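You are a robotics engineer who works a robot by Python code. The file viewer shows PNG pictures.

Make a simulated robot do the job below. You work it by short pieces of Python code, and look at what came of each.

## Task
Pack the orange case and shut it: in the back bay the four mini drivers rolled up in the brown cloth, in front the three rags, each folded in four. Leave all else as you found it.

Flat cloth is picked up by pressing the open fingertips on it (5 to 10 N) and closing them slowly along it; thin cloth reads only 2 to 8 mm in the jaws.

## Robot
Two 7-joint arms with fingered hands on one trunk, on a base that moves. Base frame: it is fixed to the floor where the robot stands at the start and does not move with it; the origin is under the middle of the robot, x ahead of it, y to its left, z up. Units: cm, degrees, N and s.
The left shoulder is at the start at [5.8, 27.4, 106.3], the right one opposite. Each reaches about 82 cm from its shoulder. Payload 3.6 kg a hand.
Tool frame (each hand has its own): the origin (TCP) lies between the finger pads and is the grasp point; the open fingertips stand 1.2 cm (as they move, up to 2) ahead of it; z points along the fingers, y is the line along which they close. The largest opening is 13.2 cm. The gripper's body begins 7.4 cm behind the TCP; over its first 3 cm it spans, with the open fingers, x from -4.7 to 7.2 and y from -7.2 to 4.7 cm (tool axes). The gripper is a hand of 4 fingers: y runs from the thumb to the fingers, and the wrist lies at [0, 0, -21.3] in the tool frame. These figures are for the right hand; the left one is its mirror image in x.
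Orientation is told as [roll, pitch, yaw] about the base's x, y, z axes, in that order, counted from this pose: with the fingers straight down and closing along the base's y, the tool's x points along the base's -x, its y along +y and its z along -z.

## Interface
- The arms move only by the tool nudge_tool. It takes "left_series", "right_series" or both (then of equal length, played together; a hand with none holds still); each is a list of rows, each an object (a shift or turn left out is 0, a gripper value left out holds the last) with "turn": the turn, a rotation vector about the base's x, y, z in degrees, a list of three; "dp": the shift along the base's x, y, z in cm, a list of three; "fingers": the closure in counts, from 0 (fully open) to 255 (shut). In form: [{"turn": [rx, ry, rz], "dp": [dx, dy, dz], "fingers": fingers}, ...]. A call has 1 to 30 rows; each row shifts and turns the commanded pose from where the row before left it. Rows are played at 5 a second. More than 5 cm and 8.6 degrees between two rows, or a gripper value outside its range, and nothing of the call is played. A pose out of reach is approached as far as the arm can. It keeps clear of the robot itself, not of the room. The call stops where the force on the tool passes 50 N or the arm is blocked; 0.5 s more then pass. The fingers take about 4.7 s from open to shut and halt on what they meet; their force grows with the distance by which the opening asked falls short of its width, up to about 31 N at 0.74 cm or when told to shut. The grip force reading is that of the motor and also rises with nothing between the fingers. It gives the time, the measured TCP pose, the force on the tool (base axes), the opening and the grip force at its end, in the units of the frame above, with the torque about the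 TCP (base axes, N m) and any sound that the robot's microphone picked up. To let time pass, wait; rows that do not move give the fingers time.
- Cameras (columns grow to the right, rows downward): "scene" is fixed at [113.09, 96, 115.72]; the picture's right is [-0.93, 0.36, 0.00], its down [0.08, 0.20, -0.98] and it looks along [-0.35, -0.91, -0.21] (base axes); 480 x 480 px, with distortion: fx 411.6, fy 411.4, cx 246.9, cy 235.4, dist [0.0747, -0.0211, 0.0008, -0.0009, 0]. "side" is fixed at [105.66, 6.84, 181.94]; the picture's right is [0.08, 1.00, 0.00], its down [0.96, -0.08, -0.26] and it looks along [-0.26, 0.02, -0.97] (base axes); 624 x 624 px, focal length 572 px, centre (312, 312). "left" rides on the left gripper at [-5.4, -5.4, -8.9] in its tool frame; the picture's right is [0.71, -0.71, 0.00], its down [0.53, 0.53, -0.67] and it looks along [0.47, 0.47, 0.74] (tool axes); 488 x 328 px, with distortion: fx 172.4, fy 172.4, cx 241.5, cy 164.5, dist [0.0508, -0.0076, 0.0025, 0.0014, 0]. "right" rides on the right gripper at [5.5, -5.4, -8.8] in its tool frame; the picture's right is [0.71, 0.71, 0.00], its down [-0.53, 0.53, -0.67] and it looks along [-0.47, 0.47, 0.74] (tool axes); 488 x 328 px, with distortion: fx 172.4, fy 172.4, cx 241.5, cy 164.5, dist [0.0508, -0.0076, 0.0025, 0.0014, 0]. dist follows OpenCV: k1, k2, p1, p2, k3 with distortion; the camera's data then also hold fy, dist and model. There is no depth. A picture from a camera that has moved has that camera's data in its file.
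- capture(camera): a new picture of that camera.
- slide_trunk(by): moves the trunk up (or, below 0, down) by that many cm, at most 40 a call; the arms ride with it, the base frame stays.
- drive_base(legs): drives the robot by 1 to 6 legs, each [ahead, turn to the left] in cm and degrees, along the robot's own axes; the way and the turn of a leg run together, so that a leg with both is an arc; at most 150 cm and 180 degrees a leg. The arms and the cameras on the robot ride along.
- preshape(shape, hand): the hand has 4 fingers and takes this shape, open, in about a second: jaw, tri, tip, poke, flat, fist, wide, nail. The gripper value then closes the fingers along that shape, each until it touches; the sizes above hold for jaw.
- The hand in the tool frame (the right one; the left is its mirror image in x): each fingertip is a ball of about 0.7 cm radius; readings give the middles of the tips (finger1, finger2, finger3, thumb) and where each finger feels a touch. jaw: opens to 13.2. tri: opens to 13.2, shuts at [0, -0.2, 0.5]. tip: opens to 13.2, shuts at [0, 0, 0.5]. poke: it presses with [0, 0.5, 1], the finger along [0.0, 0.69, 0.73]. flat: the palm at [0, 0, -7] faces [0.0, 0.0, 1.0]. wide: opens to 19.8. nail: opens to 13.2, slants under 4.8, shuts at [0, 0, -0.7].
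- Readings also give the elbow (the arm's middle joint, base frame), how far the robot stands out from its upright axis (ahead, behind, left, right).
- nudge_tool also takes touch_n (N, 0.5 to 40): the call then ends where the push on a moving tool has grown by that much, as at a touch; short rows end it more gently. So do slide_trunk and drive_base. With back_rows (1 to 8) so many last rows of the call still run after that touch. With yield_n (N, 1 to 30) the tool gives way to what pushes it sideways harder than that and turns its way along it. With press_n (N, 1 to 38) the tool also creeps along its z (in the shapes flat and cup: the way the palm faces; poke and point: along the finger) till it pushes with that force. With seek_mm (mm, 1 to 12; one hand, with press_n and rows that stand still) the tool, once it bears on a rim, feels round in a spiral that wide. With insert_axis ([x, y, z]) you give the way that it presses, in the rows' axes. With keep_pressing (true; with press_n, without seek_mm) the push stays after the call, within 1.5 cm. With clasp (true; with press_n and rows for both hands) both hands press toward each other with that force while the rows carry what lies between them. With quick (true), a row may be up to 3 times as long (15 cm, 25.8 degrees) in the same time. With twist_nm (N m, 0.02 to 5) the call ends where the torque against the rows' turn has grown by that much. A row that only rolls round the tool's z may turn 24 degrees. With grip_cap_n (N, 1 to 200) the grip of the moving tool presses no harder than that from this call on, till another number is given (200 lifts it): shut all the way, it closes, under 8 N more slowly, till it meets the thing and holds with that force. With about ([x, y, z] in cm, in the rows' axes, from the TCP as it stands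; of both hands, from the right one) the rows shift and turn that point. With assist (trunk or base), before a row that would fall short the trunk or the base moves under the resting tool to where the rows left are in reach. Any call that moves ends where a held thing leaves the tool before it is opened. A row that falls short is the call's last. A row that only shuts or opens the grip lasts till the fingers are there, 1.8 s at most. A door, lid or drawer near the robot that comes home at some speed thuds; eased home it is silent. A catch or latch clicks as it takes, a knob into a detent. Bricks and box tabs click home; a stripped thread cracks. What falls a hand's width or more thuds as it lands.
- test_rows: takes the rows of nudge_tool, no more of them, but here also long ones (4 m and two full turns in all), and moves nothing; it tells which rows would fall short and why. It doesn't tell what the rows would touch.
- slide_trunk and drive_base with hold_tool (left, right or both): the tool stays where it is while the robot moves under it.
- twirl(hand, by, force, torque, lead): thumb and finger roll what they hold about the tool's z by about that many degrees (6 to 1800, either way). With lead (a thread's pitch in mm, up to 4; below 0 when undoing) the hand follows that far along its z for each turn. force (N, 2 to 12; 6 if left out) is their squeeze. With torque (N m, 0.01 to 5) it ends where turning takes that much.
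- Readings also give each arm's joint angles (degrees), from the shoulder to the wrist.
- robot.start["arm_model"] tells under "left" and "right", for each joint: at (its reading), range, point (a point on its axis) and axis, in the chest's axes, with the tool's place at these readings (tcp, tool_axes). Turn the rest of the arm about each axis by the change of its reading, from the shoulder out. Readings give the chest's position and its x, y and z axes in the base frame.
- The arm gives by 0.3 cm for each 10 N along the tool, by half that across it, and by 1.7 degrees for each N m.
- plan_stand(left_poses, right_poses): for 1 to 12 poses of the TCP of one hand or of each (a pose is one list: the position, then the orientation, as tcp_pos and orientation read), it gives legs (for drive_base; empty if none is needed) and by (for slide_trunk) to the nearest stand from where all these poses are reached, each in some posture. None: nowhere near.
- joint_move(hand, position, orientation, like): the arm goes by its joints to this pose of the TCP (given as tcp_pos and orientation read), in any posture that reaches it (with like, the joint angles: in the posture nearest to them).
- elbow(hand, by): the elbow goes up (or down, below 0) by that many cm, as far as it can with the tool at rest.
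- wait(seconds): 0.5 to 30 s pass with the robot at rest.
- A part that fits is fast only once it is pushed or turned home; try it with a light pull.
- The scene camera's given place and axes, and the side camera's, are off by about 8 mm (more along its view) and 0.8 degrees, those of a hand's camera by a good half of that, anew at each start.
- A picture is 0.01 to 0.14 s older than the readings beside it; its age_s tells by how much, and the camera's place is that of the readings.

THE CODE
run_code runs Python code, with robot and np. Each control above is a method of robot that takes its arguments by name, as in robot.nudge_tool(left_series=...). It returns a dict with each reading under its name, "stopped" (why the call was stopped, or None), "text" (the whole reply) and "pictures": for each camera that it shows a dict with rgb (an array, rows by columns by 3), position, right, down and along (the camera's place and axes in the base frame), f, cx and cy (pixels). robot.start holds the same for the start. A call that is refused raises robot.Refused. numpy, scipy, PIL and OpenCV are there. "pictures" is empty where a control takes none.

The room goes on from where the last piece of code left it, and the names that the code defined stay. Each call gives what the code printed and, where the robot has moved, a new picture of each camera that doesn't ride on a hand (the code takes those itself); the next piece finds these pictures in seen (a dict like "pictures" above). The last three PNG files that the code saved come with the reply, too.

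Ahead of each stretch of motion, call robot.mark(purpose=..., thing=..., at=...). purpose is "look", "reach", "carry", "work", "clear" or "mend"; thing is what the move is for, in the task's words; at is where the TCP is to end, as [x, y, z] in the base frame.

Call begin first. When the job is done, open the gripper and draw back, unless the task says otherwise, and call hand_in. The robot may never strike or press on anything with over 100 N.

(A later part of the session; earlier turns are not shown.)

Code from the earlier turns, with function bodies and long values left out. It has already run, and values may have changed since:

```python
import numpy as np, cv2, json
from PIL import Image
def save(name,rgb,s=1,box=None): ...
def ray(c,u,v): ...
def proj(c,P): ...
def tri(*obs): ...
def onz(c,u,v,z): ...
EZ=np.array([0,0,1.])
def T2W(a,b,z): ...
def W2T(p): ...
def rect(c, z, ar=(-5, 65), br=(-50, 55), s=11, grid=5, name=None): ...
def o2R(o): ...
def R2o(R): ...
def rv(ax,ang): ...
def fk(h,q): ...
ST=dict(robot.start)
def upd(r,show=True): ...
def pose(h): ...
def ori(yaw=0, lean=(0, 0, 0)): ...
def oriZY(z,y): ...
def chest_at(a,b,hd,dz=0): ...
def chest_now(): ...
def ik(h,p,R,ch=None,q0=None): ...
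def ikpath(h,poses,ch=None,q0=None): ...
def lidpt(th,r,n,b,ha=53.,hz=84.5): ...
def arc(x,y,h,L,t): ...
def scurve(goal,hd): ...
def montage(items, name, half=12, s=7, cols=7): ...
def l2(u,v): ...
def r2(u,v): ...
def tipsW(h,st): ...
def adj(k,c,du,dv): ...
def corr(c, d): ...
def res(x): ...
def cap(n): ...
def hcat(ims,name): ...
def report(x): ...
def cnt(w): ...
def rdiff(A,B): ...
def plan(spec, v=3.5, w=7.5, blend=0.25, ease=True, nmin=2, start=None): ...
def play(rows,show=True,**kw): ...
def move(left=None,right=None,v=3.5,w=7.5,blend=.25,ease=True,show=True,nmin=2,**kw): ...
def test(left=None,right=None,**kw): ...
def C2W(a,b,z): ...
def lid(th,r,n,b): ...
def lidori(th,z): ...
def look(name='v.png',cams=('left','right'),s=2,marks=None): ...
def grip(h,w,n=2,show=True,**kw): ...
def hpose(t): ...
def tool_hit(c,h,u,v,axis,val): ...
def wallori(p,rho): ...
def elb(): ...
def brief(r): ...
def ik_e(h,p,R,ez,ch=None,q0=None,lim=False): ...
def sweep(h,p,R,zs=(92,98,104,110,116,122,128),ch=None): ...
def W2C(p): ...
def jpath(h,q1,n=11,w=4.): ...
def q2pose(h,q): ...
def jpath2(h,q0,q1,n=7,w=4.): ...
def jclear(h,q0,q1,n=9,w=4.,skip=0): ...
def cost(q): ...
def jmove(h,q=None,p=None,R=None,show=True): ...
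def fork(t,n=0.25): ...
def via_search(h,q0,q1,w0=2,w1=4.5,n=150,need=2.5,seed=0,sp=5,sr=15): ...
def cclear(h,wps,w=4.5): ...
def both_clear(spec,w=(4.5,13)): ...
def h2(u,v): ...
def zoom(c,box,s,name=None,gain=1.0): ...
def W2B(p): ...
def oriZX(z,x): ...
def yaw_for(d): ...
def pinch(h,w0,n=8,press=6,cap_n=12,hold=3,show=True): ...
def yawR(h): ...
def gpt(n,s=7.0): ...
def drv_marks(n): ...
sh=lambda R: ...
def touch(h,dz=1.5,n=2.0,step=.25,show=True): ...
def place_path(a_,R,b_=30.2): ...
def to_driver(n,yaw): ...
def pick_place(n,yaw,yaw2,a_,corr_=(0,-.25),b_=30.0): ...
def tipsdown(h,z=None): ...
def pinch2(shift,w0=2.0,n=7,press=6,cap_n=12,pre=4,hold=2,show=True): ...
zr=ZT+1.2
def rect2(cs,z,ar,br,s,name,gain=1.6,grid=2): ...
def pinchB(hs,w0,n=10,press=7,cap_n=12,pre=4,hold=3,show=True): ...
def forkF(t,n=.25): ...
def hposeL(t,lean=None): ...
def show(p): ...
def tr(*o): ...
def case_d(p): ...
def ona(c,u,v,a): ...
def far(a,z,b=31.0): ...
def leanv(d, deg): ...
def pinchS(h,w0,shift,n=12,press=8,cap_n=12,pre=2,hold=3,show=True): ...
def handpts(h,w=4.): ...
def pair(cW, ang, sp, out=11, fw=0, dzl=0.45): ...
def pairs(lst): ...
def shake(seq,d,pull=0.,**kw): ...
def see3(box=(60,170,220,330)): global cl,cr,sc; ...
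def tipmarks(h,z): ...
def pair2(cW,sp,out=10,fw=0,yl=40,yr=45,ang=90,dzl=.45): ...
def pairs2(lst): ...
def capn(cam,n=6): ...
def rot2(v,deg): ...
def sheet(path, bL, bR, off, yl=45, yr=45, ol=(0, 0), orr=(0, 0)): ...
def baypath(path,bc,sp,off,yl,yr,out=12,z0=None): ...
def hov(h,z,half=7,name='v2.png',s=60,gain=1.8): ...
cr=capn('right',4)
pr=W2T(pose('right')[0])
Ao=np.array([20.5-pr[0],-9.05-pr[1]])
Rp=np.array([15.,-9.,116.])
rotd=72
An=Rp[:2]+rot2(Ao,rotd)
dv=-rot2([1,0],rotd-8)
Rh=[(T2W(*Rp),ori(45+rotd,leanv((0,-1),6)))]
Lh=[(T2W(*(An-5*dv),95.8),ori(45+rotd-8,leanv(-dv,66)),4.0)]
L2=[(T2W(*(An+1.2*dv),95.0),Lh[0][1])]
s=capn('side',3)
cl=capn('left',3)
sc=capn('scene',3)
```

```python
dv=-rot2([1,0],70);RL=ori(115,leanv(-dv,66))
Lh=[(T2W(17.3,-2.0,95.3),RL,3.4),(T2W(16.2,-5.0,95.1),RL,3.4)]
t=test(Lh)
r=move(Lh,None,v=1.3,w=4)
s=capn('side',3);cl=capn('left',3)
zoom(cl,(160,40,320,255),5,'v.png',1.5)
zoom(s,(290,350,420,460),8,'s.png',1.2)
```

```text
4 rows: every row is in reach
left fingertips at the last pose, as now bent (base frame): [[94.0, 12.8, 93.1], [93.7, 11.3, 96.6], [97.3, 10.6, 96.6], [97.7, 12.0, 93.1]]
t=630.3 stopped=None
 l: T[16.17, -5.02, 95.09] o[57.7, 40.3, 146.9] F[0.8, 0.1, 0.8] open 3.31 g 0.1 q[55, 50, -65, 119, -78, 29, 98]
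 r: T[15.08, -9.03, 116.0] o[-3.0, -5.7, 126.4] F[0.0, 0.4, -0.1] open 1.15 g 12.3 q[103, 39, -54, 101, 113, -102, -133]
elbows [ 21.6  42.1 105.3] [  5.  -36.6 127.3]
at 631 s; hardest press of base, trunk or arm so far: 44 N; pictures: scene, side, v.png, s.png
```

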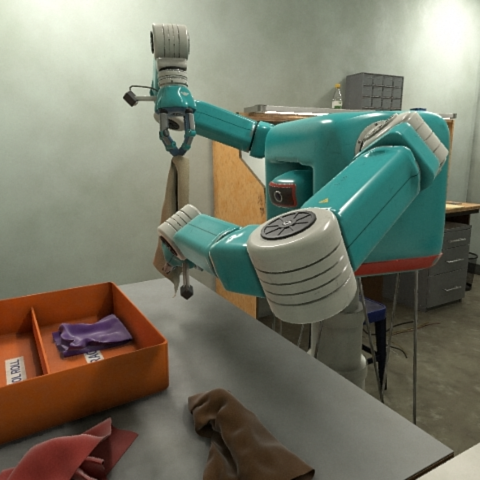

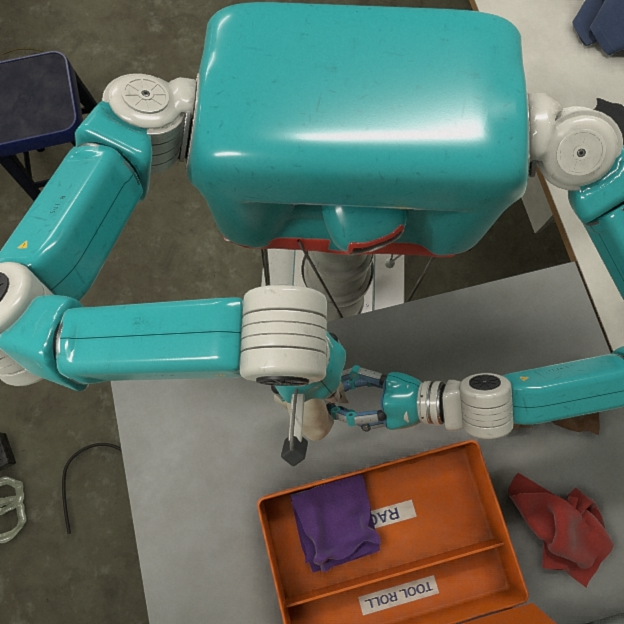

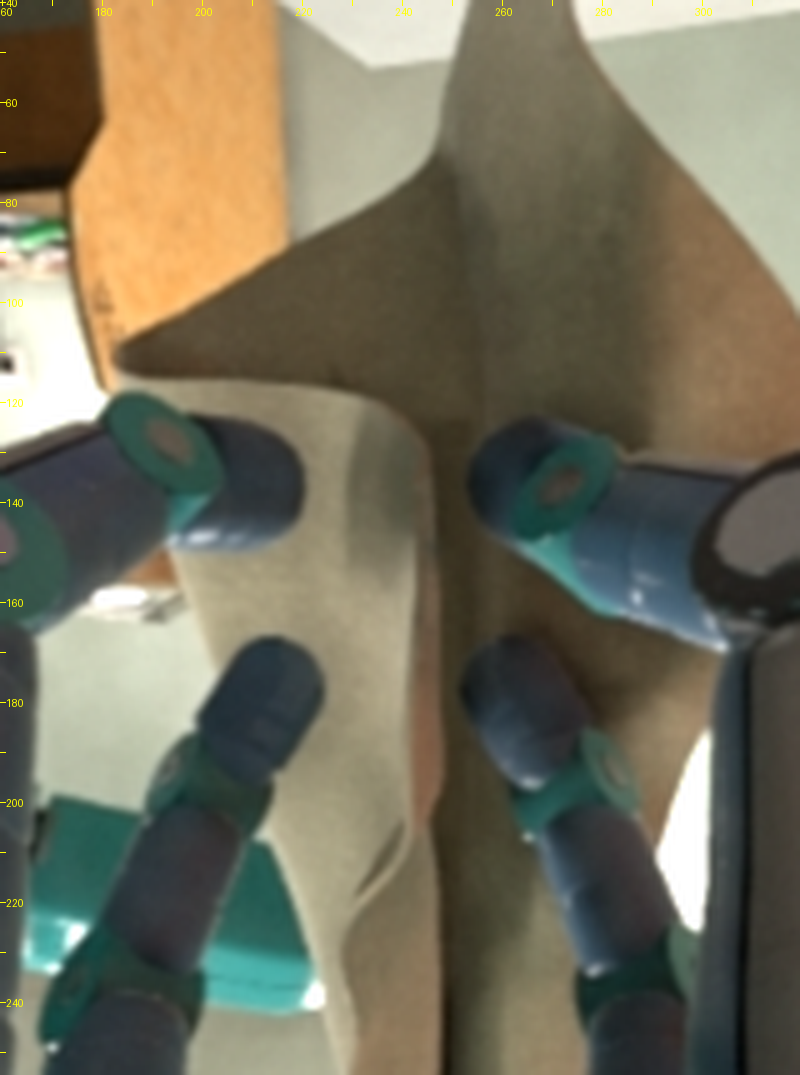

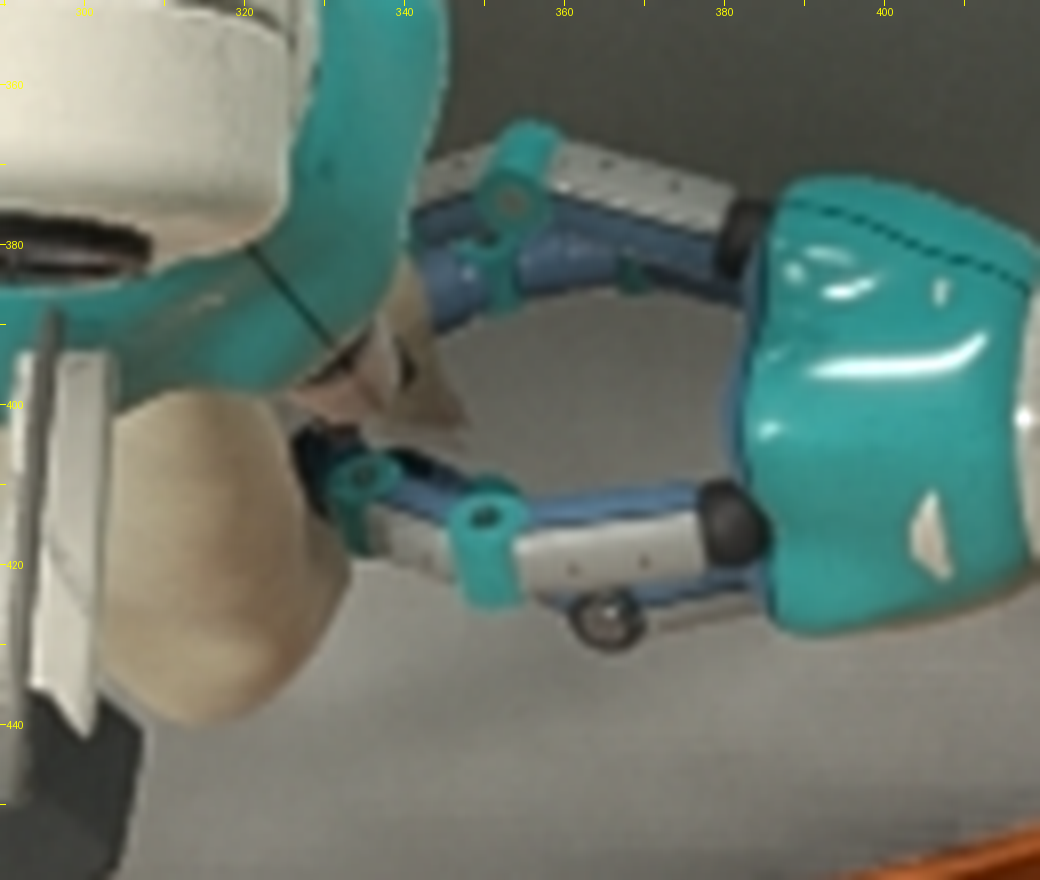

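```python
cs=look('v1.png',('left','right'),2)
c1=capn('scene',3);c2=capn('side',3)
zoom(c1,(120,120,420,420),3,'v2.png',1.2);zoom(c2,(0,130,624,560),2,'v3.png',1.1)
for h in('left','right'):print(h,W2T(pose(h)[0]).round(2))
print(ST['text'])
```

```text
left [16.17 -5.02 95.09]
right [ 15.08  -9.03 116.  ]
time: 630.3
left_tcp_pos: [95.76, 12.1, 95.09]
left_orientation: [57.7, 40.3, 146.9]
left_force: [0.8, 0.1, 0.8]
left_wrist_torque: [0.14, 0.02, -0.1]
left_opening: 3.31
left_grasp_force: 0.1
left_shape: jaw
left_fingertips: [[-2.27, 0.02, 0.53], [0.04, 2.39, 0.58], [2.36, -0.1, 0.63], [0.07, -2.43, 0.56]]
left_joint angles: [55.2, 49.9, -65.4, 118.7, -78.1, 28.6, 97.7]
left_elbow: [93.71, 59.49, 105.3]
right_tcp_pos: [95.32, 7.97, 116.0]
right_orientation: [-3.0, -5.7, 126.4]
right_force: [0.0, 0.4, -0.1]
right_wrist_torque: [-0.05, 0.0, 0.0]
right_opening: 1.15
right_grasp_force: 12.3
right_shape: jaw
right_fingertips: [[0.91, -0.06, 0.28], [-0.02, 0.64, 0.12], [-0.59, -0.03, 0.21], [0.0, -0.73, 0.33]]
right_joint angles: [103.1, 38.8, -54.5, 101.2, 113.4, -102.1, -132.6]
right_elbow: [89.69, -20.9, 127.31]
left joints allow a turn about the tool's z of: [270.0, -210.0]
trunk travel left (down, up): [-42.6, 25.0]
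robot x, y, heading: [60.47, 16.81, -6.9]
stands out: [46.0, 26.0, 53.0, 40.0]
chest position: [61.3, 16.97, 114.9]
chest axes: [[0.9915, -0.1265, -0.0291], [0.1265, 0.992, 0.0], [0.0289, -0.0037, 0.9996]]
hardest press of base, trunk or arm so far: 44 N
stops so far: 1
at 631 s; hardest press of base, trunk or arm so far: 44 N; pictures: v1.png, v2.png, v3.png
```

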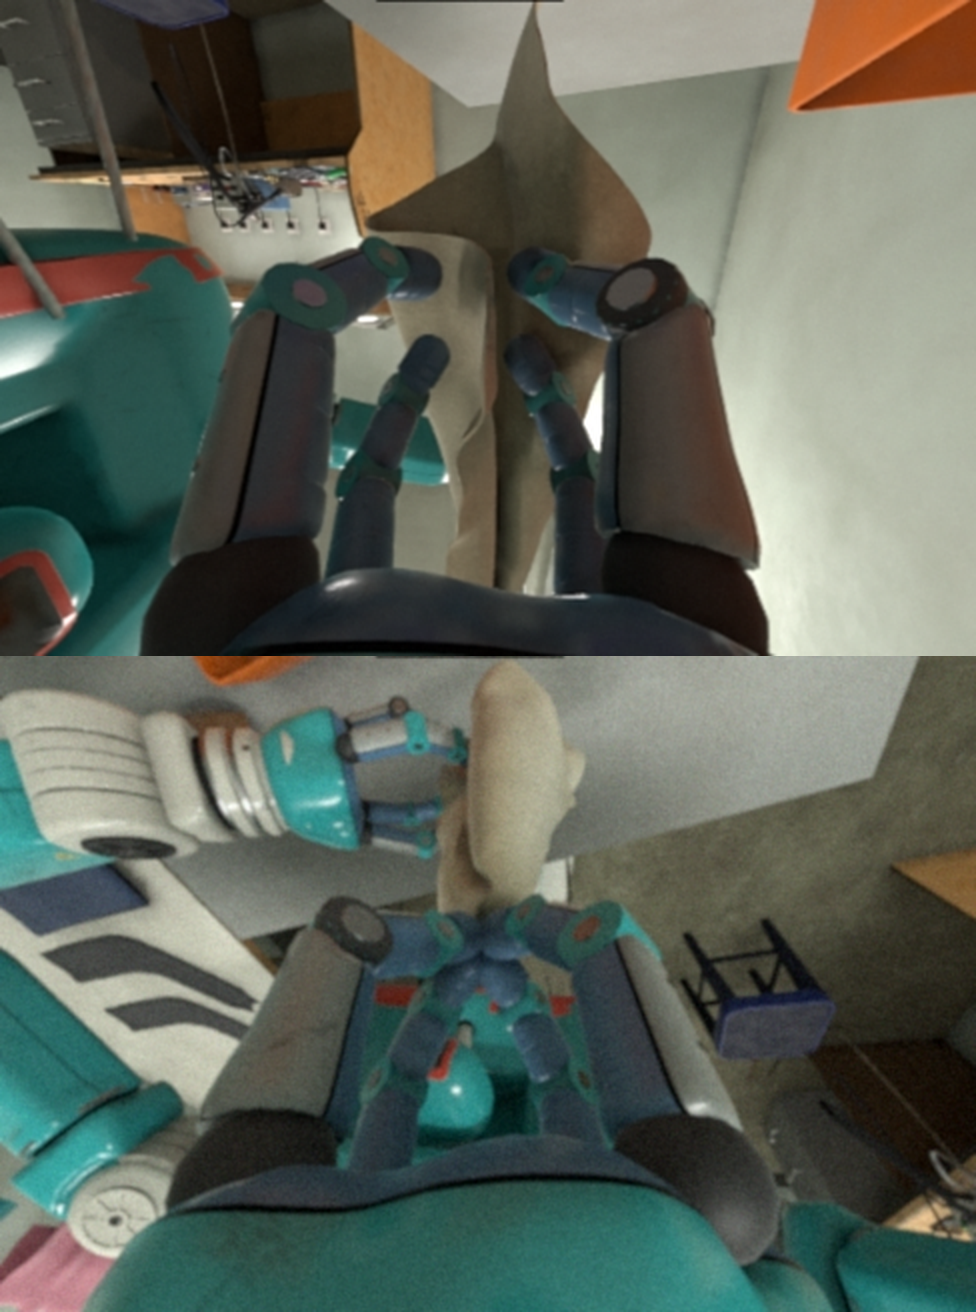

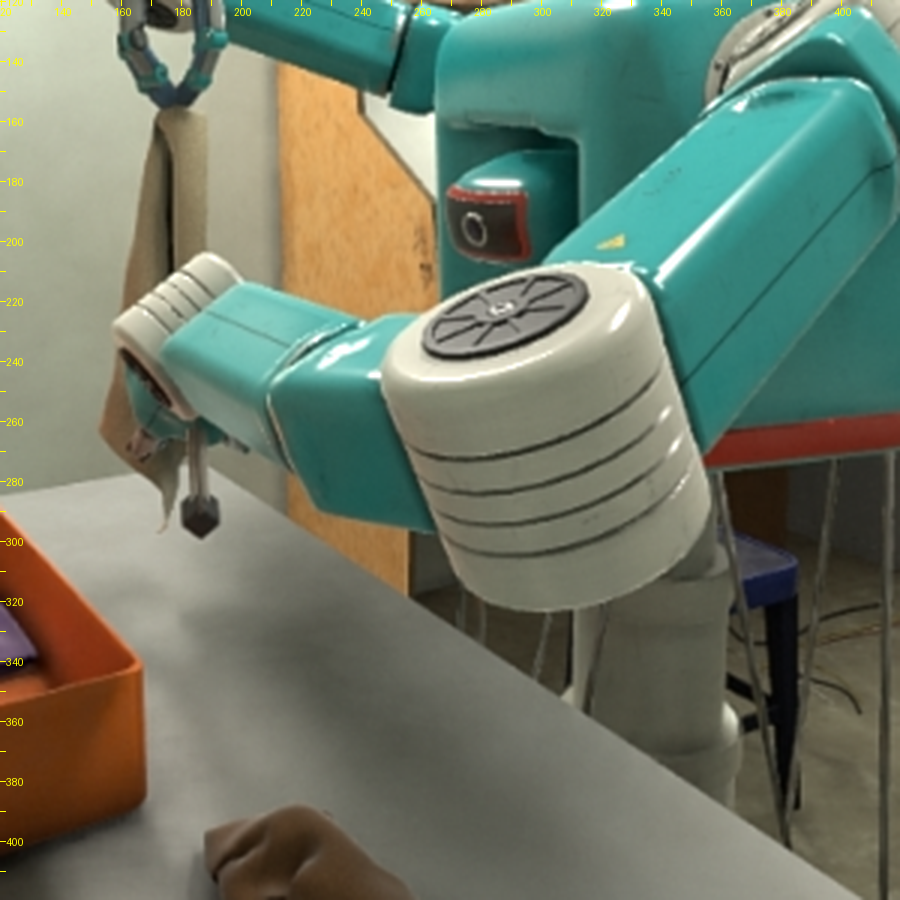

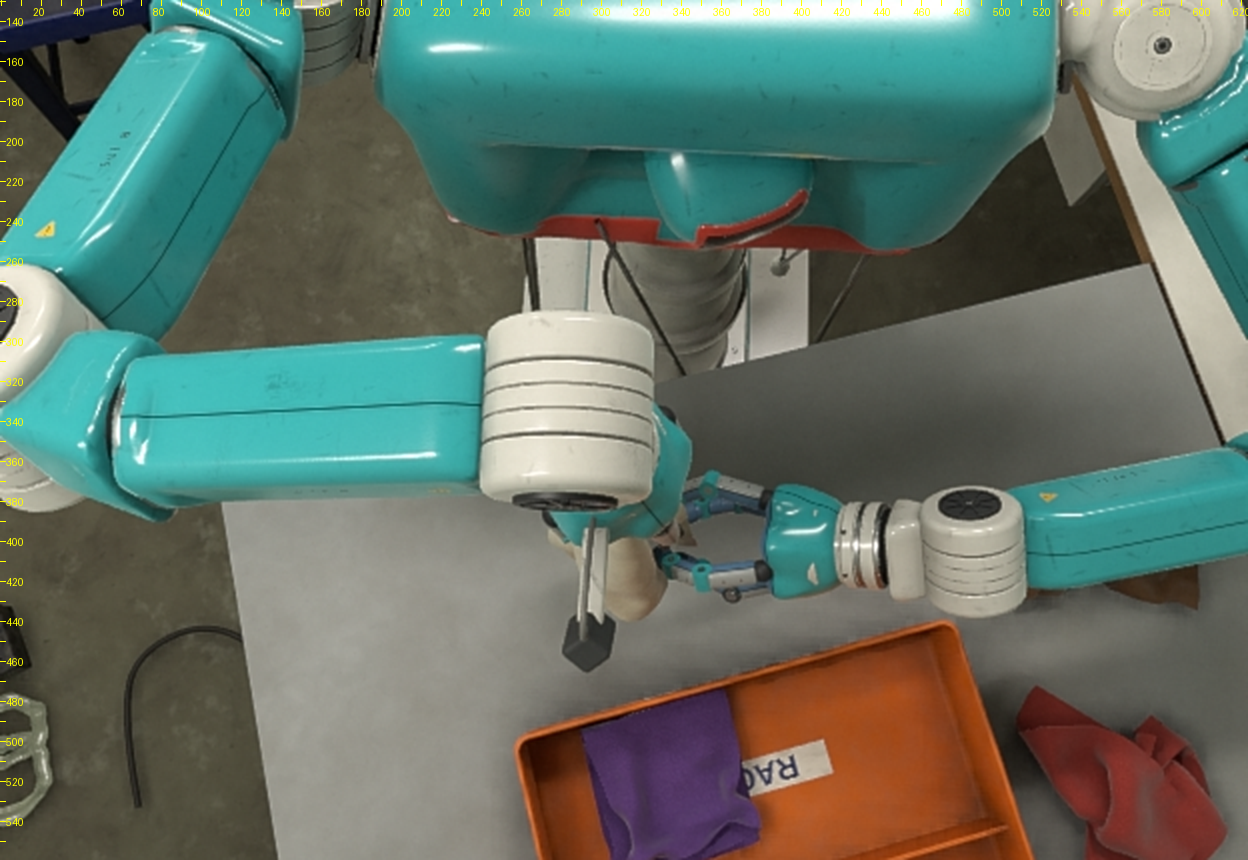

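```python
cl=capn('left',4);cr=capn('right',4)
zoom(cl,(160,70,340,310),5,'v1.png',1.8);zoom(cr,(150,0,320,150),6,'v2.png',1.3);zoom(c2,(280,350,400,450),8,'v3.png',1.3)
```

```text
at 631 s; hardest press of base, trunk or arm so far: 44 N; pictures: v1.png, v2.png, v3.png
```

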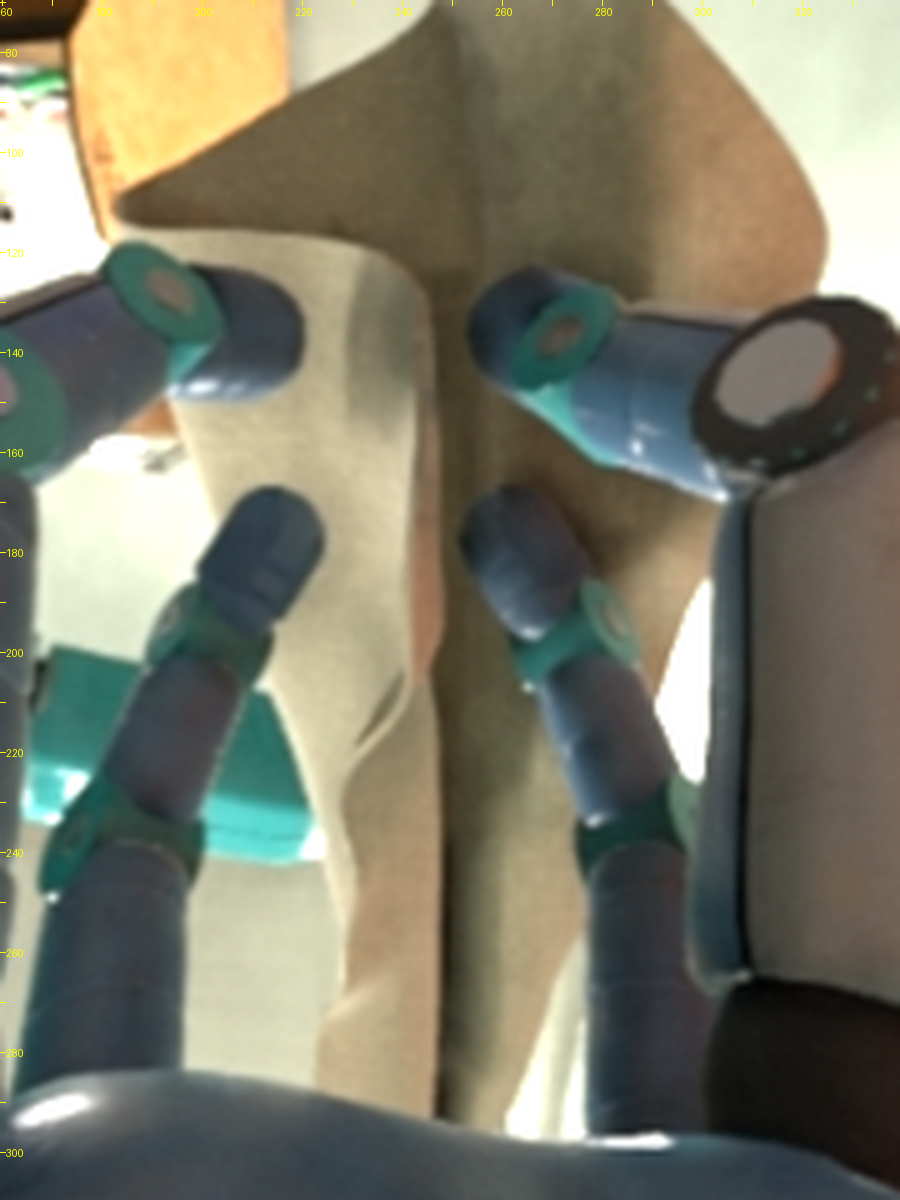

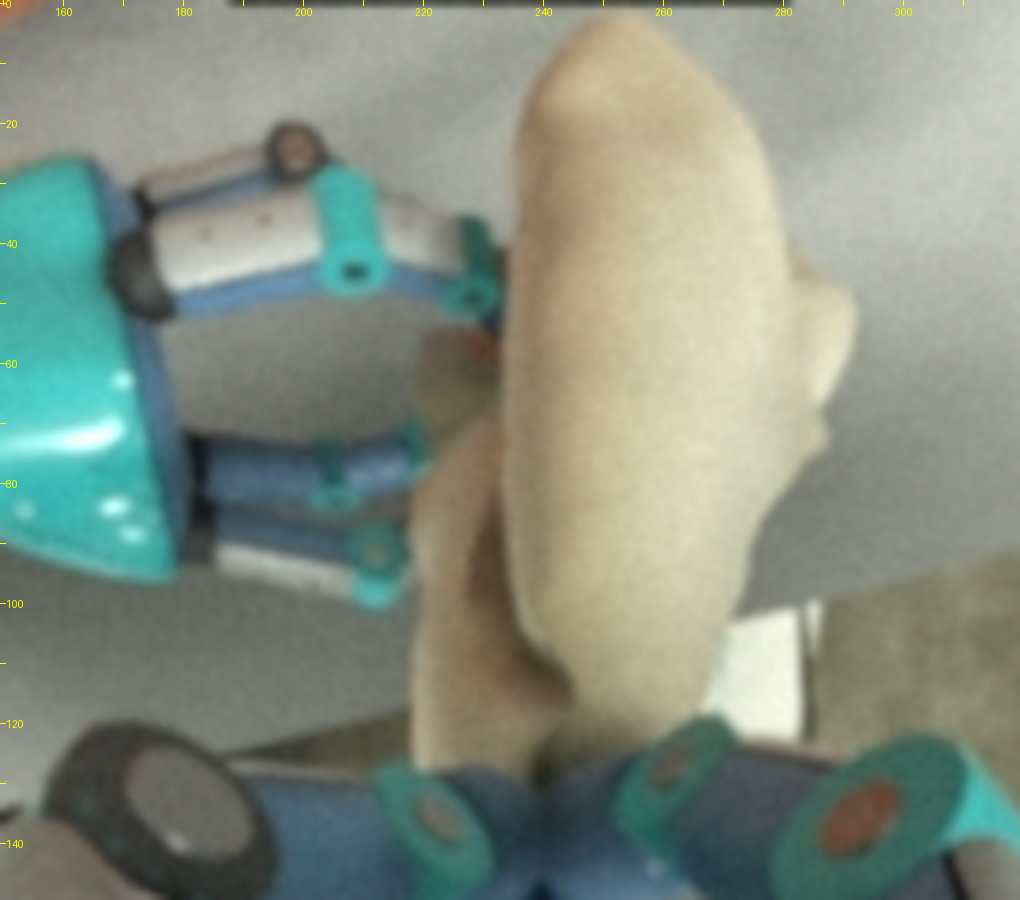

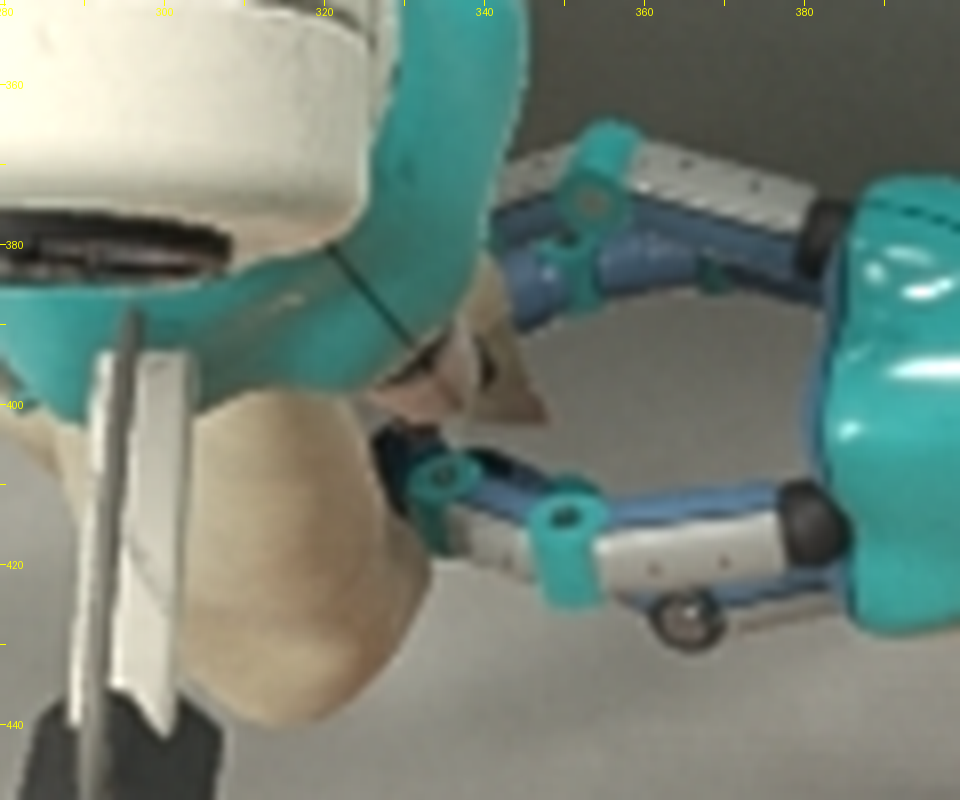

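```python
r=tri((cl,231,219),(c2,348,402));print(r)
p=tr((cl,231,219),(c2,348,402));P,R=pose('left');print(W2T(p),R.T@(p-P))
print(tri((cl,183,112),(c2,348,402)))
print(tri((cl,245,130),(c2,348,402)))
```

```text
(array([96.19227019, 13.36329041, 98.2576908 ]), [0.79, 0.79])
[16.79610516 -3.84149897 98.2576908 ] [ 1.79885439  1.52962036 -2.49828132]
(array([94.94503823, 14.30464946, 91.58038037]), [1.47, 1.47])
(array([96.35719316, 13.4986065 , 92.72017598]), [0.01, 0.01])
at 631 s; hardest press of base, trunk or arm so far: 44 N; pictures: none, as the robot has not moved
```

```python
robot.mark(purpose='reach',thing='beige rag, second corner',at=pose('left')[0].round(1).tolist())
r=upd(robot.nudge_tool(left_series=[{'fingers':255},{'dp':[0,0,0]},{'dp':[0,0,0]}],grip_cap_n=12))
cl=capn('left',3);cr=capn('right',3);c2=capn('side',3)
zoom(cl,(160,70,340,310),4,'v1.png',1.8);zoom(cr,(150,0,320,150),5,'v2.png',1.3);zoom(c2,(280,350,400,450),7,'v3.png',1.3)
```

```text
t=633.7 stopped=None
 l: T[16.15, -4.97, 95.06] o[57.7, 40.3, 146.9] F[0.7, 0.0, 0.9] open 0.0 g 12.1 q[55, 50, -65, 119, -78, 29, 98]
 r: T[15.08, -9.03, 115.99] o[-3.0, -5.7, 126.4] F[0.0, 0.5, -0.1] open 1.15 g 12.0 q[103, 39, -54, 101, 113, -102, -133]
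  left_mean force: [0.65, -0.01, 0.91]
  right_mean force: [0.02, 0.44, -0.1]
elbows [ 21.6  42.2 105.3] [  5.  -36.6 127.3]
at 634 s; hardest press of base, trunk or arm so far: 44 N; pictures: scene, side, v1.png, v2.png, v3.png
```

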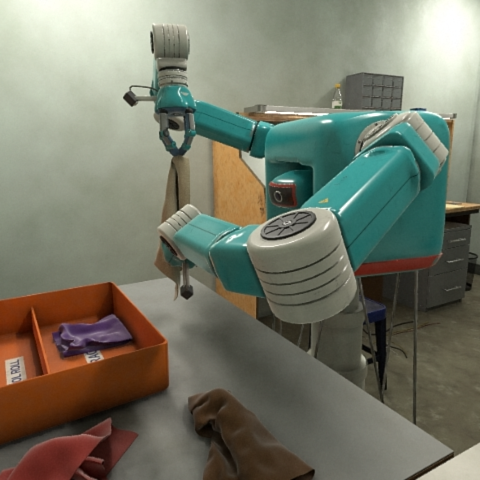

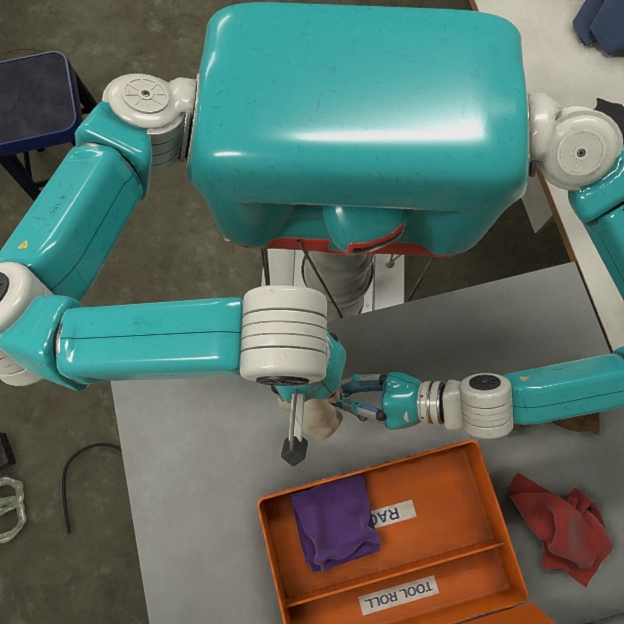

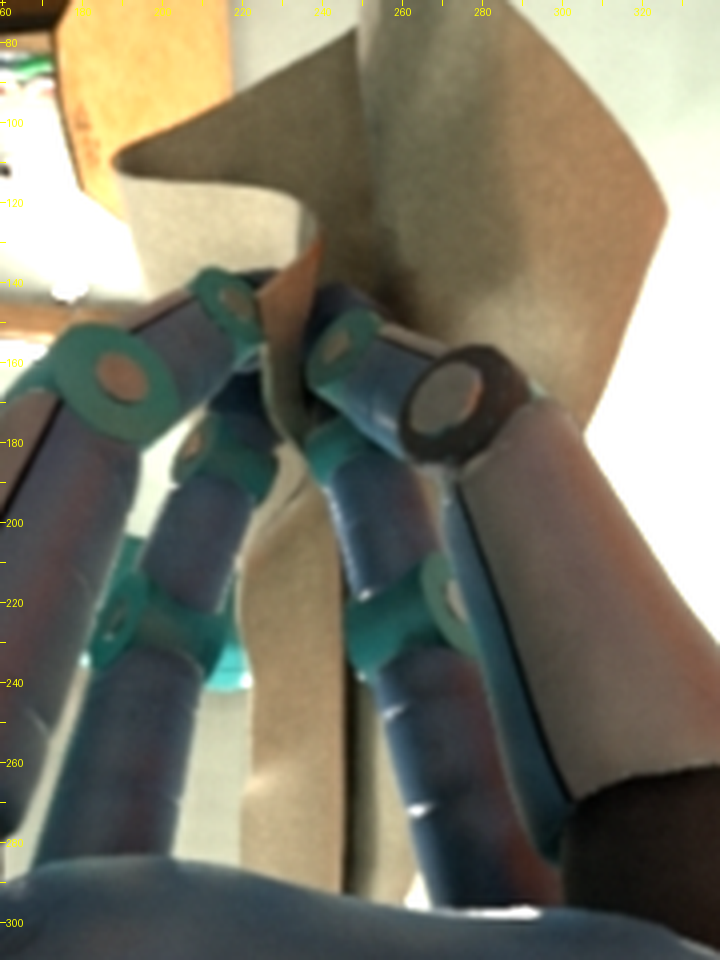

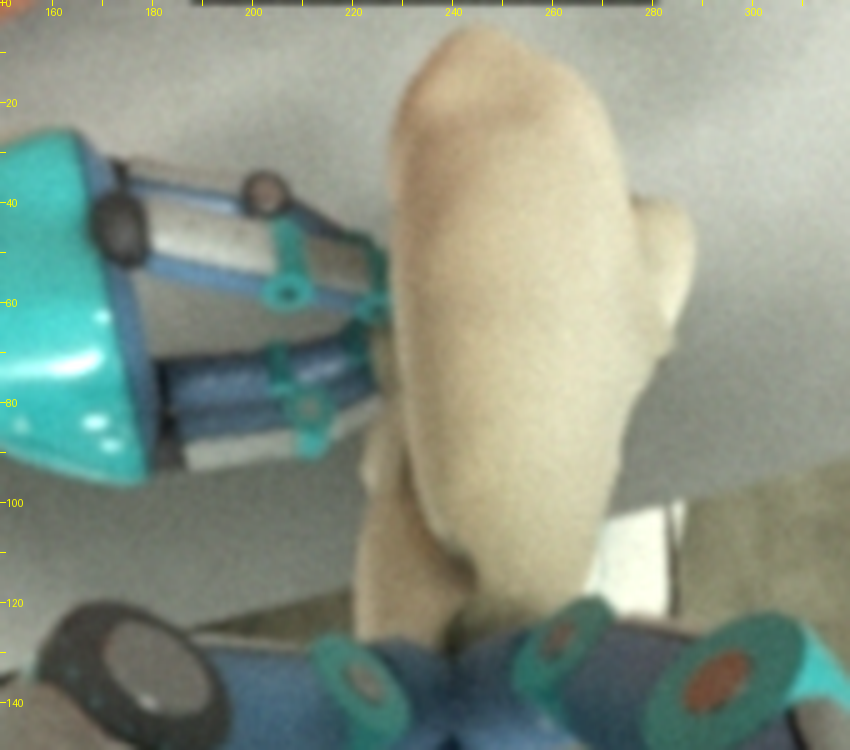

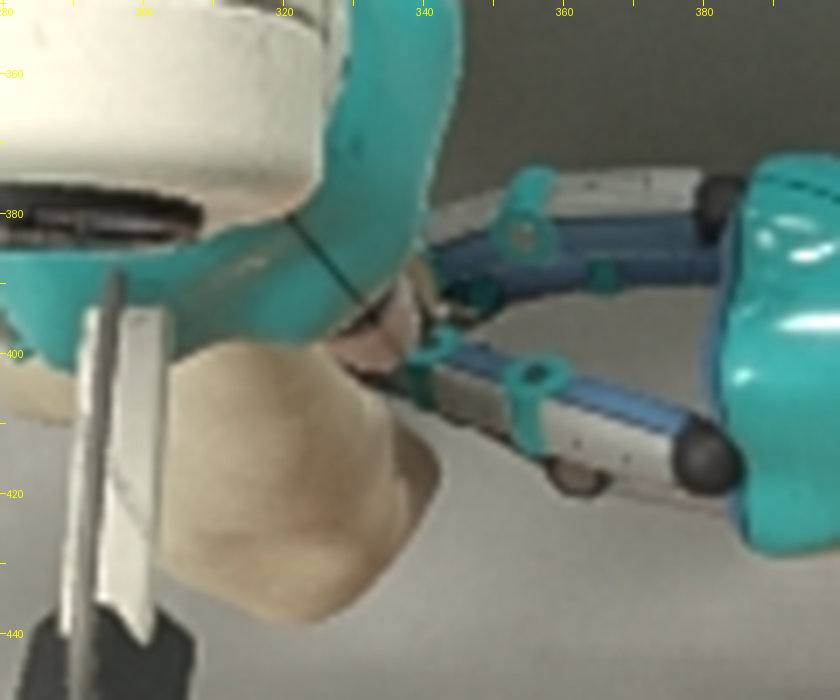

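```python
pL=W2T(pose('left')[0]);pR=W2T(pose('right')[0]);print(pL,pR,np.linalg.norm(pL-pR))
def swing(stages):
    L=[];R=[]
    for (ra,rb,rz,phi,az,sp,yl,ll,yr,lr) in stages:
        d=np.array([np.cos(np.radians(az)),np.sin(np.radians(az))])
        l=np.r_[np.array([ra,rb])+d*sp*np.cos(np.radians(phi)),rz-sp*np.sin(np.radians(phi))+.4]
        L.append((T2W(*l),ori(yl,leanv(d,ll))));R.append((T2W(ra,rb,rz),ori(yr,leanv(-d,lr))))
    return L,R
L1,R1=swing([(14,-9.5,115.7,62,78,21.2,120,52,119,6),(12.5,-10.3,114.8,45,82,21.0,125,38,121,5),(11,-11.2,113,30,86,20.8,129,25,123,4),(9.3,-12,109.8,15,89,20.7,133,12,125,2),(8,-12.5,zr+27,0,90,20.6,135,2,126,1)])
test(L1,R1,v=3,w=7);both_clear({'left':L1,'right':R1},(0.5,1))
Ls,Rs=sheet([(3.5,23.5,90,15),(2.8,20.6,90,15),(9,17.5,75,8),(18.5,11,65,0),(17,8,95,0),(10,6.5,150,0),(5,1,180,0)],8.1,-12.5,0,135,126)
ikpath('left',[L1[-1]]+Ls);ikpath('right',[R1[-1]]+Rs)
```

```text
[16.14776153 -4.96640691 95.06      ] [ 15.08182115  -9.02895182 115.99      ] 21.34725743508987
12 rows: every row is in reach
left fingertips at the last pose, as now bent (base frame): [[85.0, 24.2, 105.8], [85.1, 22.9, 105.6], [86.1, 23.3, 105.5], [85.9, 24.1, 105.8]]
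right fingertips at the last pose, as now bent (base frame): [[89.4, 2.8, 105.7], [88.4, 3.0, 105.9], [88.4, 3.8, 105.9], [89.4, 4.0, 105.8]]
min hands, caseL, caseR, tableL, tableR [10.7  7.  26.  12.1 27. ]
l [  8.    8.1 106.5] err 0.0 0.0 [113  51 -75 137 -64  76 169] elbow [ 22.  34. 132.]
l [  3.5   8.1 103. ] err 0.0 0.0 [105  47 -76 137 -60  70 168] elbow [ 24.  33. 128.]
l [  2.8   8.1 100.1] err 0.0 0.0 [104  45 -80 139 -66  67 171] elbow [ 24.  31. 127.]
l [ 9.   8.1 97. ] err 0.0 0.0 [102  47 -87 135 -75  69 165] elbow [ 24.  33. 126.]
l [18.5  8.1 90.5] err 0.0 0.0 [ 96  48 -96 124 -90  68 156] elbow [ 25.  34. 123.]
l [17.   8.1 87.5] err 0.0 0.0 [ 93  45 -98 125 -96  66 160] elbow [ 26.  33. 121.]
l [10.   8.1 86. ] err 0.0 0.0 [  70   37  -79  134 -109   90  171] elbow [ 25.  33. 108.]
l [ 5.   8.1 80.5] err 0.0 0.0 [  52   28  -79  134 -126  101  171] elbow [20. 33. 98.]
r [  8.  -12.5 106.1] err 0.0 0.0 [  92   45  -58  126  107  -97 -129] elbow [  4. -41. 122.]
r [  3.5 -12.5 102.6] err 0.0 0.0 [  88   43  -62  126  115  -97 -128] elbow [  4. -41. 119.]
r [  2.8 -12.5  99.7] err 0.0 0.0 [  85   42  -65  129  110  -95 -127] elbow [  4. -41. 118.]
r [  9.  -12.5  96.6] err 0.0 0.0 [  83   40  -69  121   99  -94 -135] elbow [  5. -40. 116.]
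r [ 18.5 -12.5  90.1] err 0.0 0.0 [  81   35  -76  105   84  -86 -147] elbow [  6. -38. 114.]
r [ 17.  -12.5  87.1] err 0.0 0.0 [  78   35  -78  107   80  -84 -144] elbow [  5. -39. 112.]
r [ 10.  -12.5  85.6] err 0.0 0.0 [  74   38  -80  122   75  -85 -133] elbow [  4. -41. 110.]
r [  5.  -12.5  80.1] err 0.0 0.0 [  66   37  -87  128   63  -83 -127] elbow [  2. -41. 106.]
at 634 s; hardest press of base, trunk or arm so far: 44 N; pictures: scene, side
```

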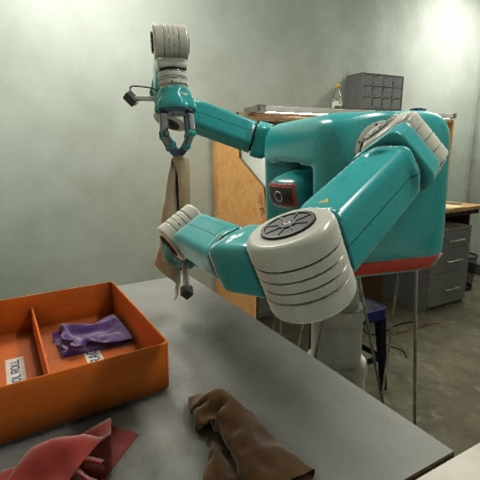

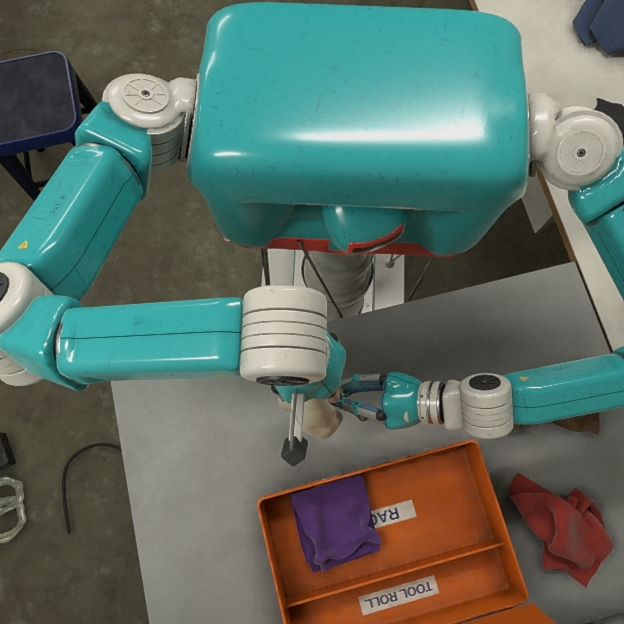

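```python
L1,R1=swing([(14,-9.5,115.7,62,78,21.2,116,52,119,6),(12.5,-10.3,114.8,45,82,21.0,117,38,121,5),(11,-11.2,113,30,86,20.8,118,25,123,4),(9.3,-12,109.8,15,89,20.7,118,13,125,2),(8,-12.5,zr+27,0,90,20.6,118,4,126,1)])
r=test(L1,R1,v=2.6,w=6)
Ls,Rs=sheet([(3.5,23.5,90,15),(2.8,20.6,90,15),(9,17.5,75,8),(18.5,11,65,0),(17,8,95,0),(10,6.5,150,0),(5,1,180,0)],8.1,-12.5,0,118,126)
ikpath('left',[L1[-1]]+Ls)
if 'every row is in reach' in r['text']:
    robot.mark(purpose='work',thing='beige rag, spread between both hands',at=L1[-1][0].round(1).tolist())
    move(L1,R1,v=2.6,w=6)
    robot.wait(seconds=1.0)
    cs=look('v1.png',('left','right'),2)
```

```text
13 rows: every row is in reach
left fingertips at the last pose, as now bent (base frame): [[85.2, 24.3, 105.7], [84.8, 23.1, 105.6], [86.0, 23.2, 105.5], [86.0, 24.0, 105.7]]
right fingertips at the last pose, as now bent (base frame): [[89.4, 2.8, 105.7], [88.4, 3.0, 105.8], [88.4, 3.8, 105.9], [89.4, 4.0, 105.8]]
l [  8.    8.1 106.5] err 0.0 0.0 [110  52 -72 138 -66  77 153] elbow [ 22.  35. 131.]
l [  3.5   8.1 103. ] err 0.0 0.0 [103  47 -74 137 -61  72 152] elbow [ 24.  33. 127.]
l [  2.8   8.1 100.1] err 0.0 0.0 [101  44 -77 139 -67  70 155] elbow [ 25.  31. 126.]
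l [ 9.   8.1 97. ] err 0.0 0.0 [ 98  47 -83 135 -76  72 149] elbow [ 25.  33. 124.]
l [18.5  8.1 90.5] err 0.0 0.0 [ 93  48 -92 124 -91  71 138] elbow [ 25.  35. 121.]
l [17.   8.1 87.5] err 0.0 0.0 [ 90  45 -95 125 -97  69 143] elbow [ 26.  34. 119.]
l [10.   8.1 86. ] err 0.0 0.0 [  88   38  -96  134 -105   72  159] elbow [ 26.  30. 117.]
l [ 5.   8.1 80.5] err 0.0 0.0 [  80   28 -101  134 -118   74  170] elbow [ 25.  27. 111.]
t=636.8 stopped=None
 l: T[8.0, 8.12, 106.51] o[2.0, 3.8, 127.2] F[0.6, 0.2, 0.9] open 0.0 g 11.8 q[106, 51, -66, 138, -67, 81, 155]
 r: T[7.94, -12.48, 106.11] o[-0.5, -0.7, 135.3] F[0.3, 0.4, 0.1] open 1.15 g 12.2 q[93, 45, -58, 126, 107, -98, -129]
elbows [ 23.1  34.3 129.3] [  3.6 -41.  122.5]
at 639 s; hardest press of base, trunk or arm so far: 44 N; pictures: scene, side, v1.png
```

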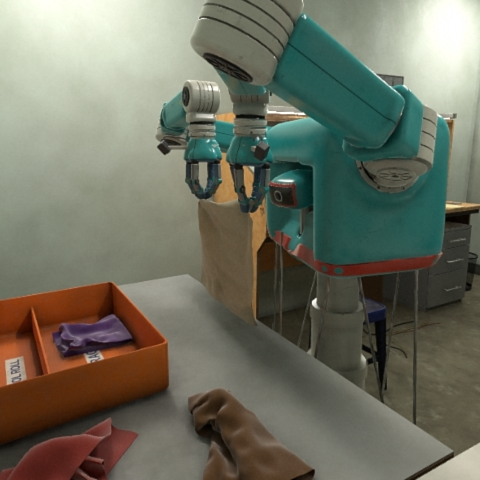

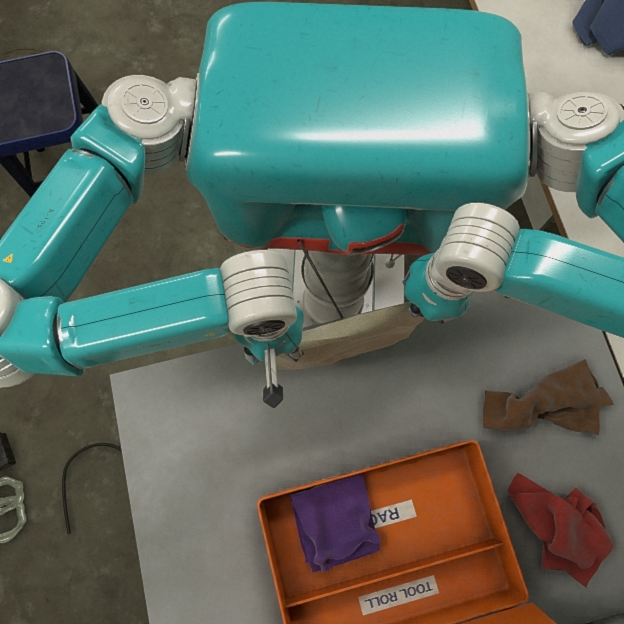

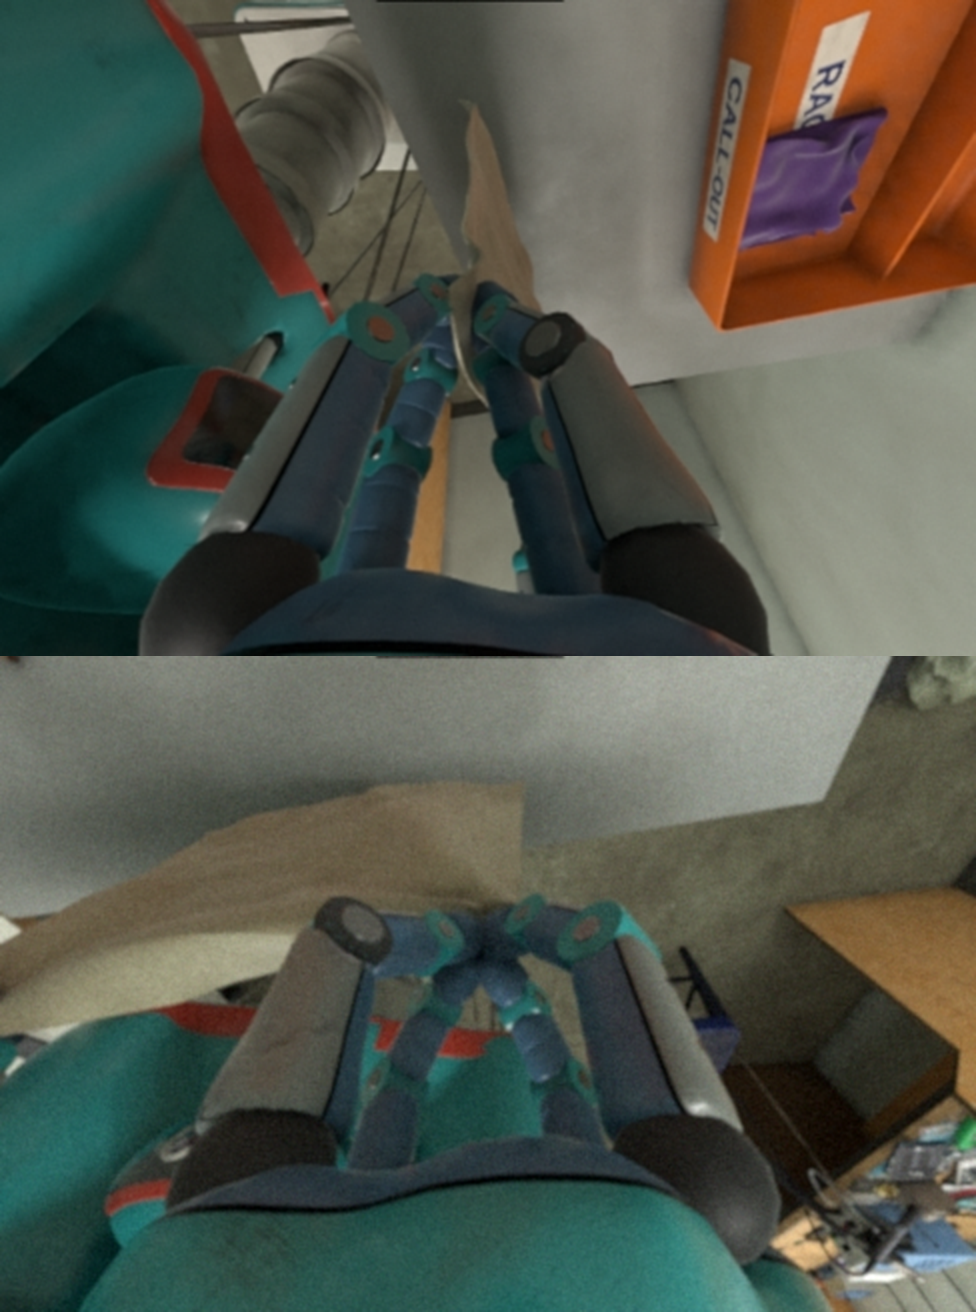

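```python
cl=capn('left',4);cr=capn('right',4);c1=capn('scene',4);c2=capn('side',4)
zoom(c1,(180,180,300,340),6,'v1.png',1.4)
A=zoom(cl,(200,30,290,210),5,None,1.8);B=zoom(cr,(130,40,290,130),5,None,1.5)
M=Image.new('RGB',(1250,900));M.paste(A,(0,0));M.paste(B,(450,0));M.save('v2.png')
zoom(c2,(260,280,440,390),6,'v3.png',1.3)
```

```text
at 639 s; hardest press of base, trunk or arm so far: 44 N; pictures: v1.png, v2.png, v3.png
```

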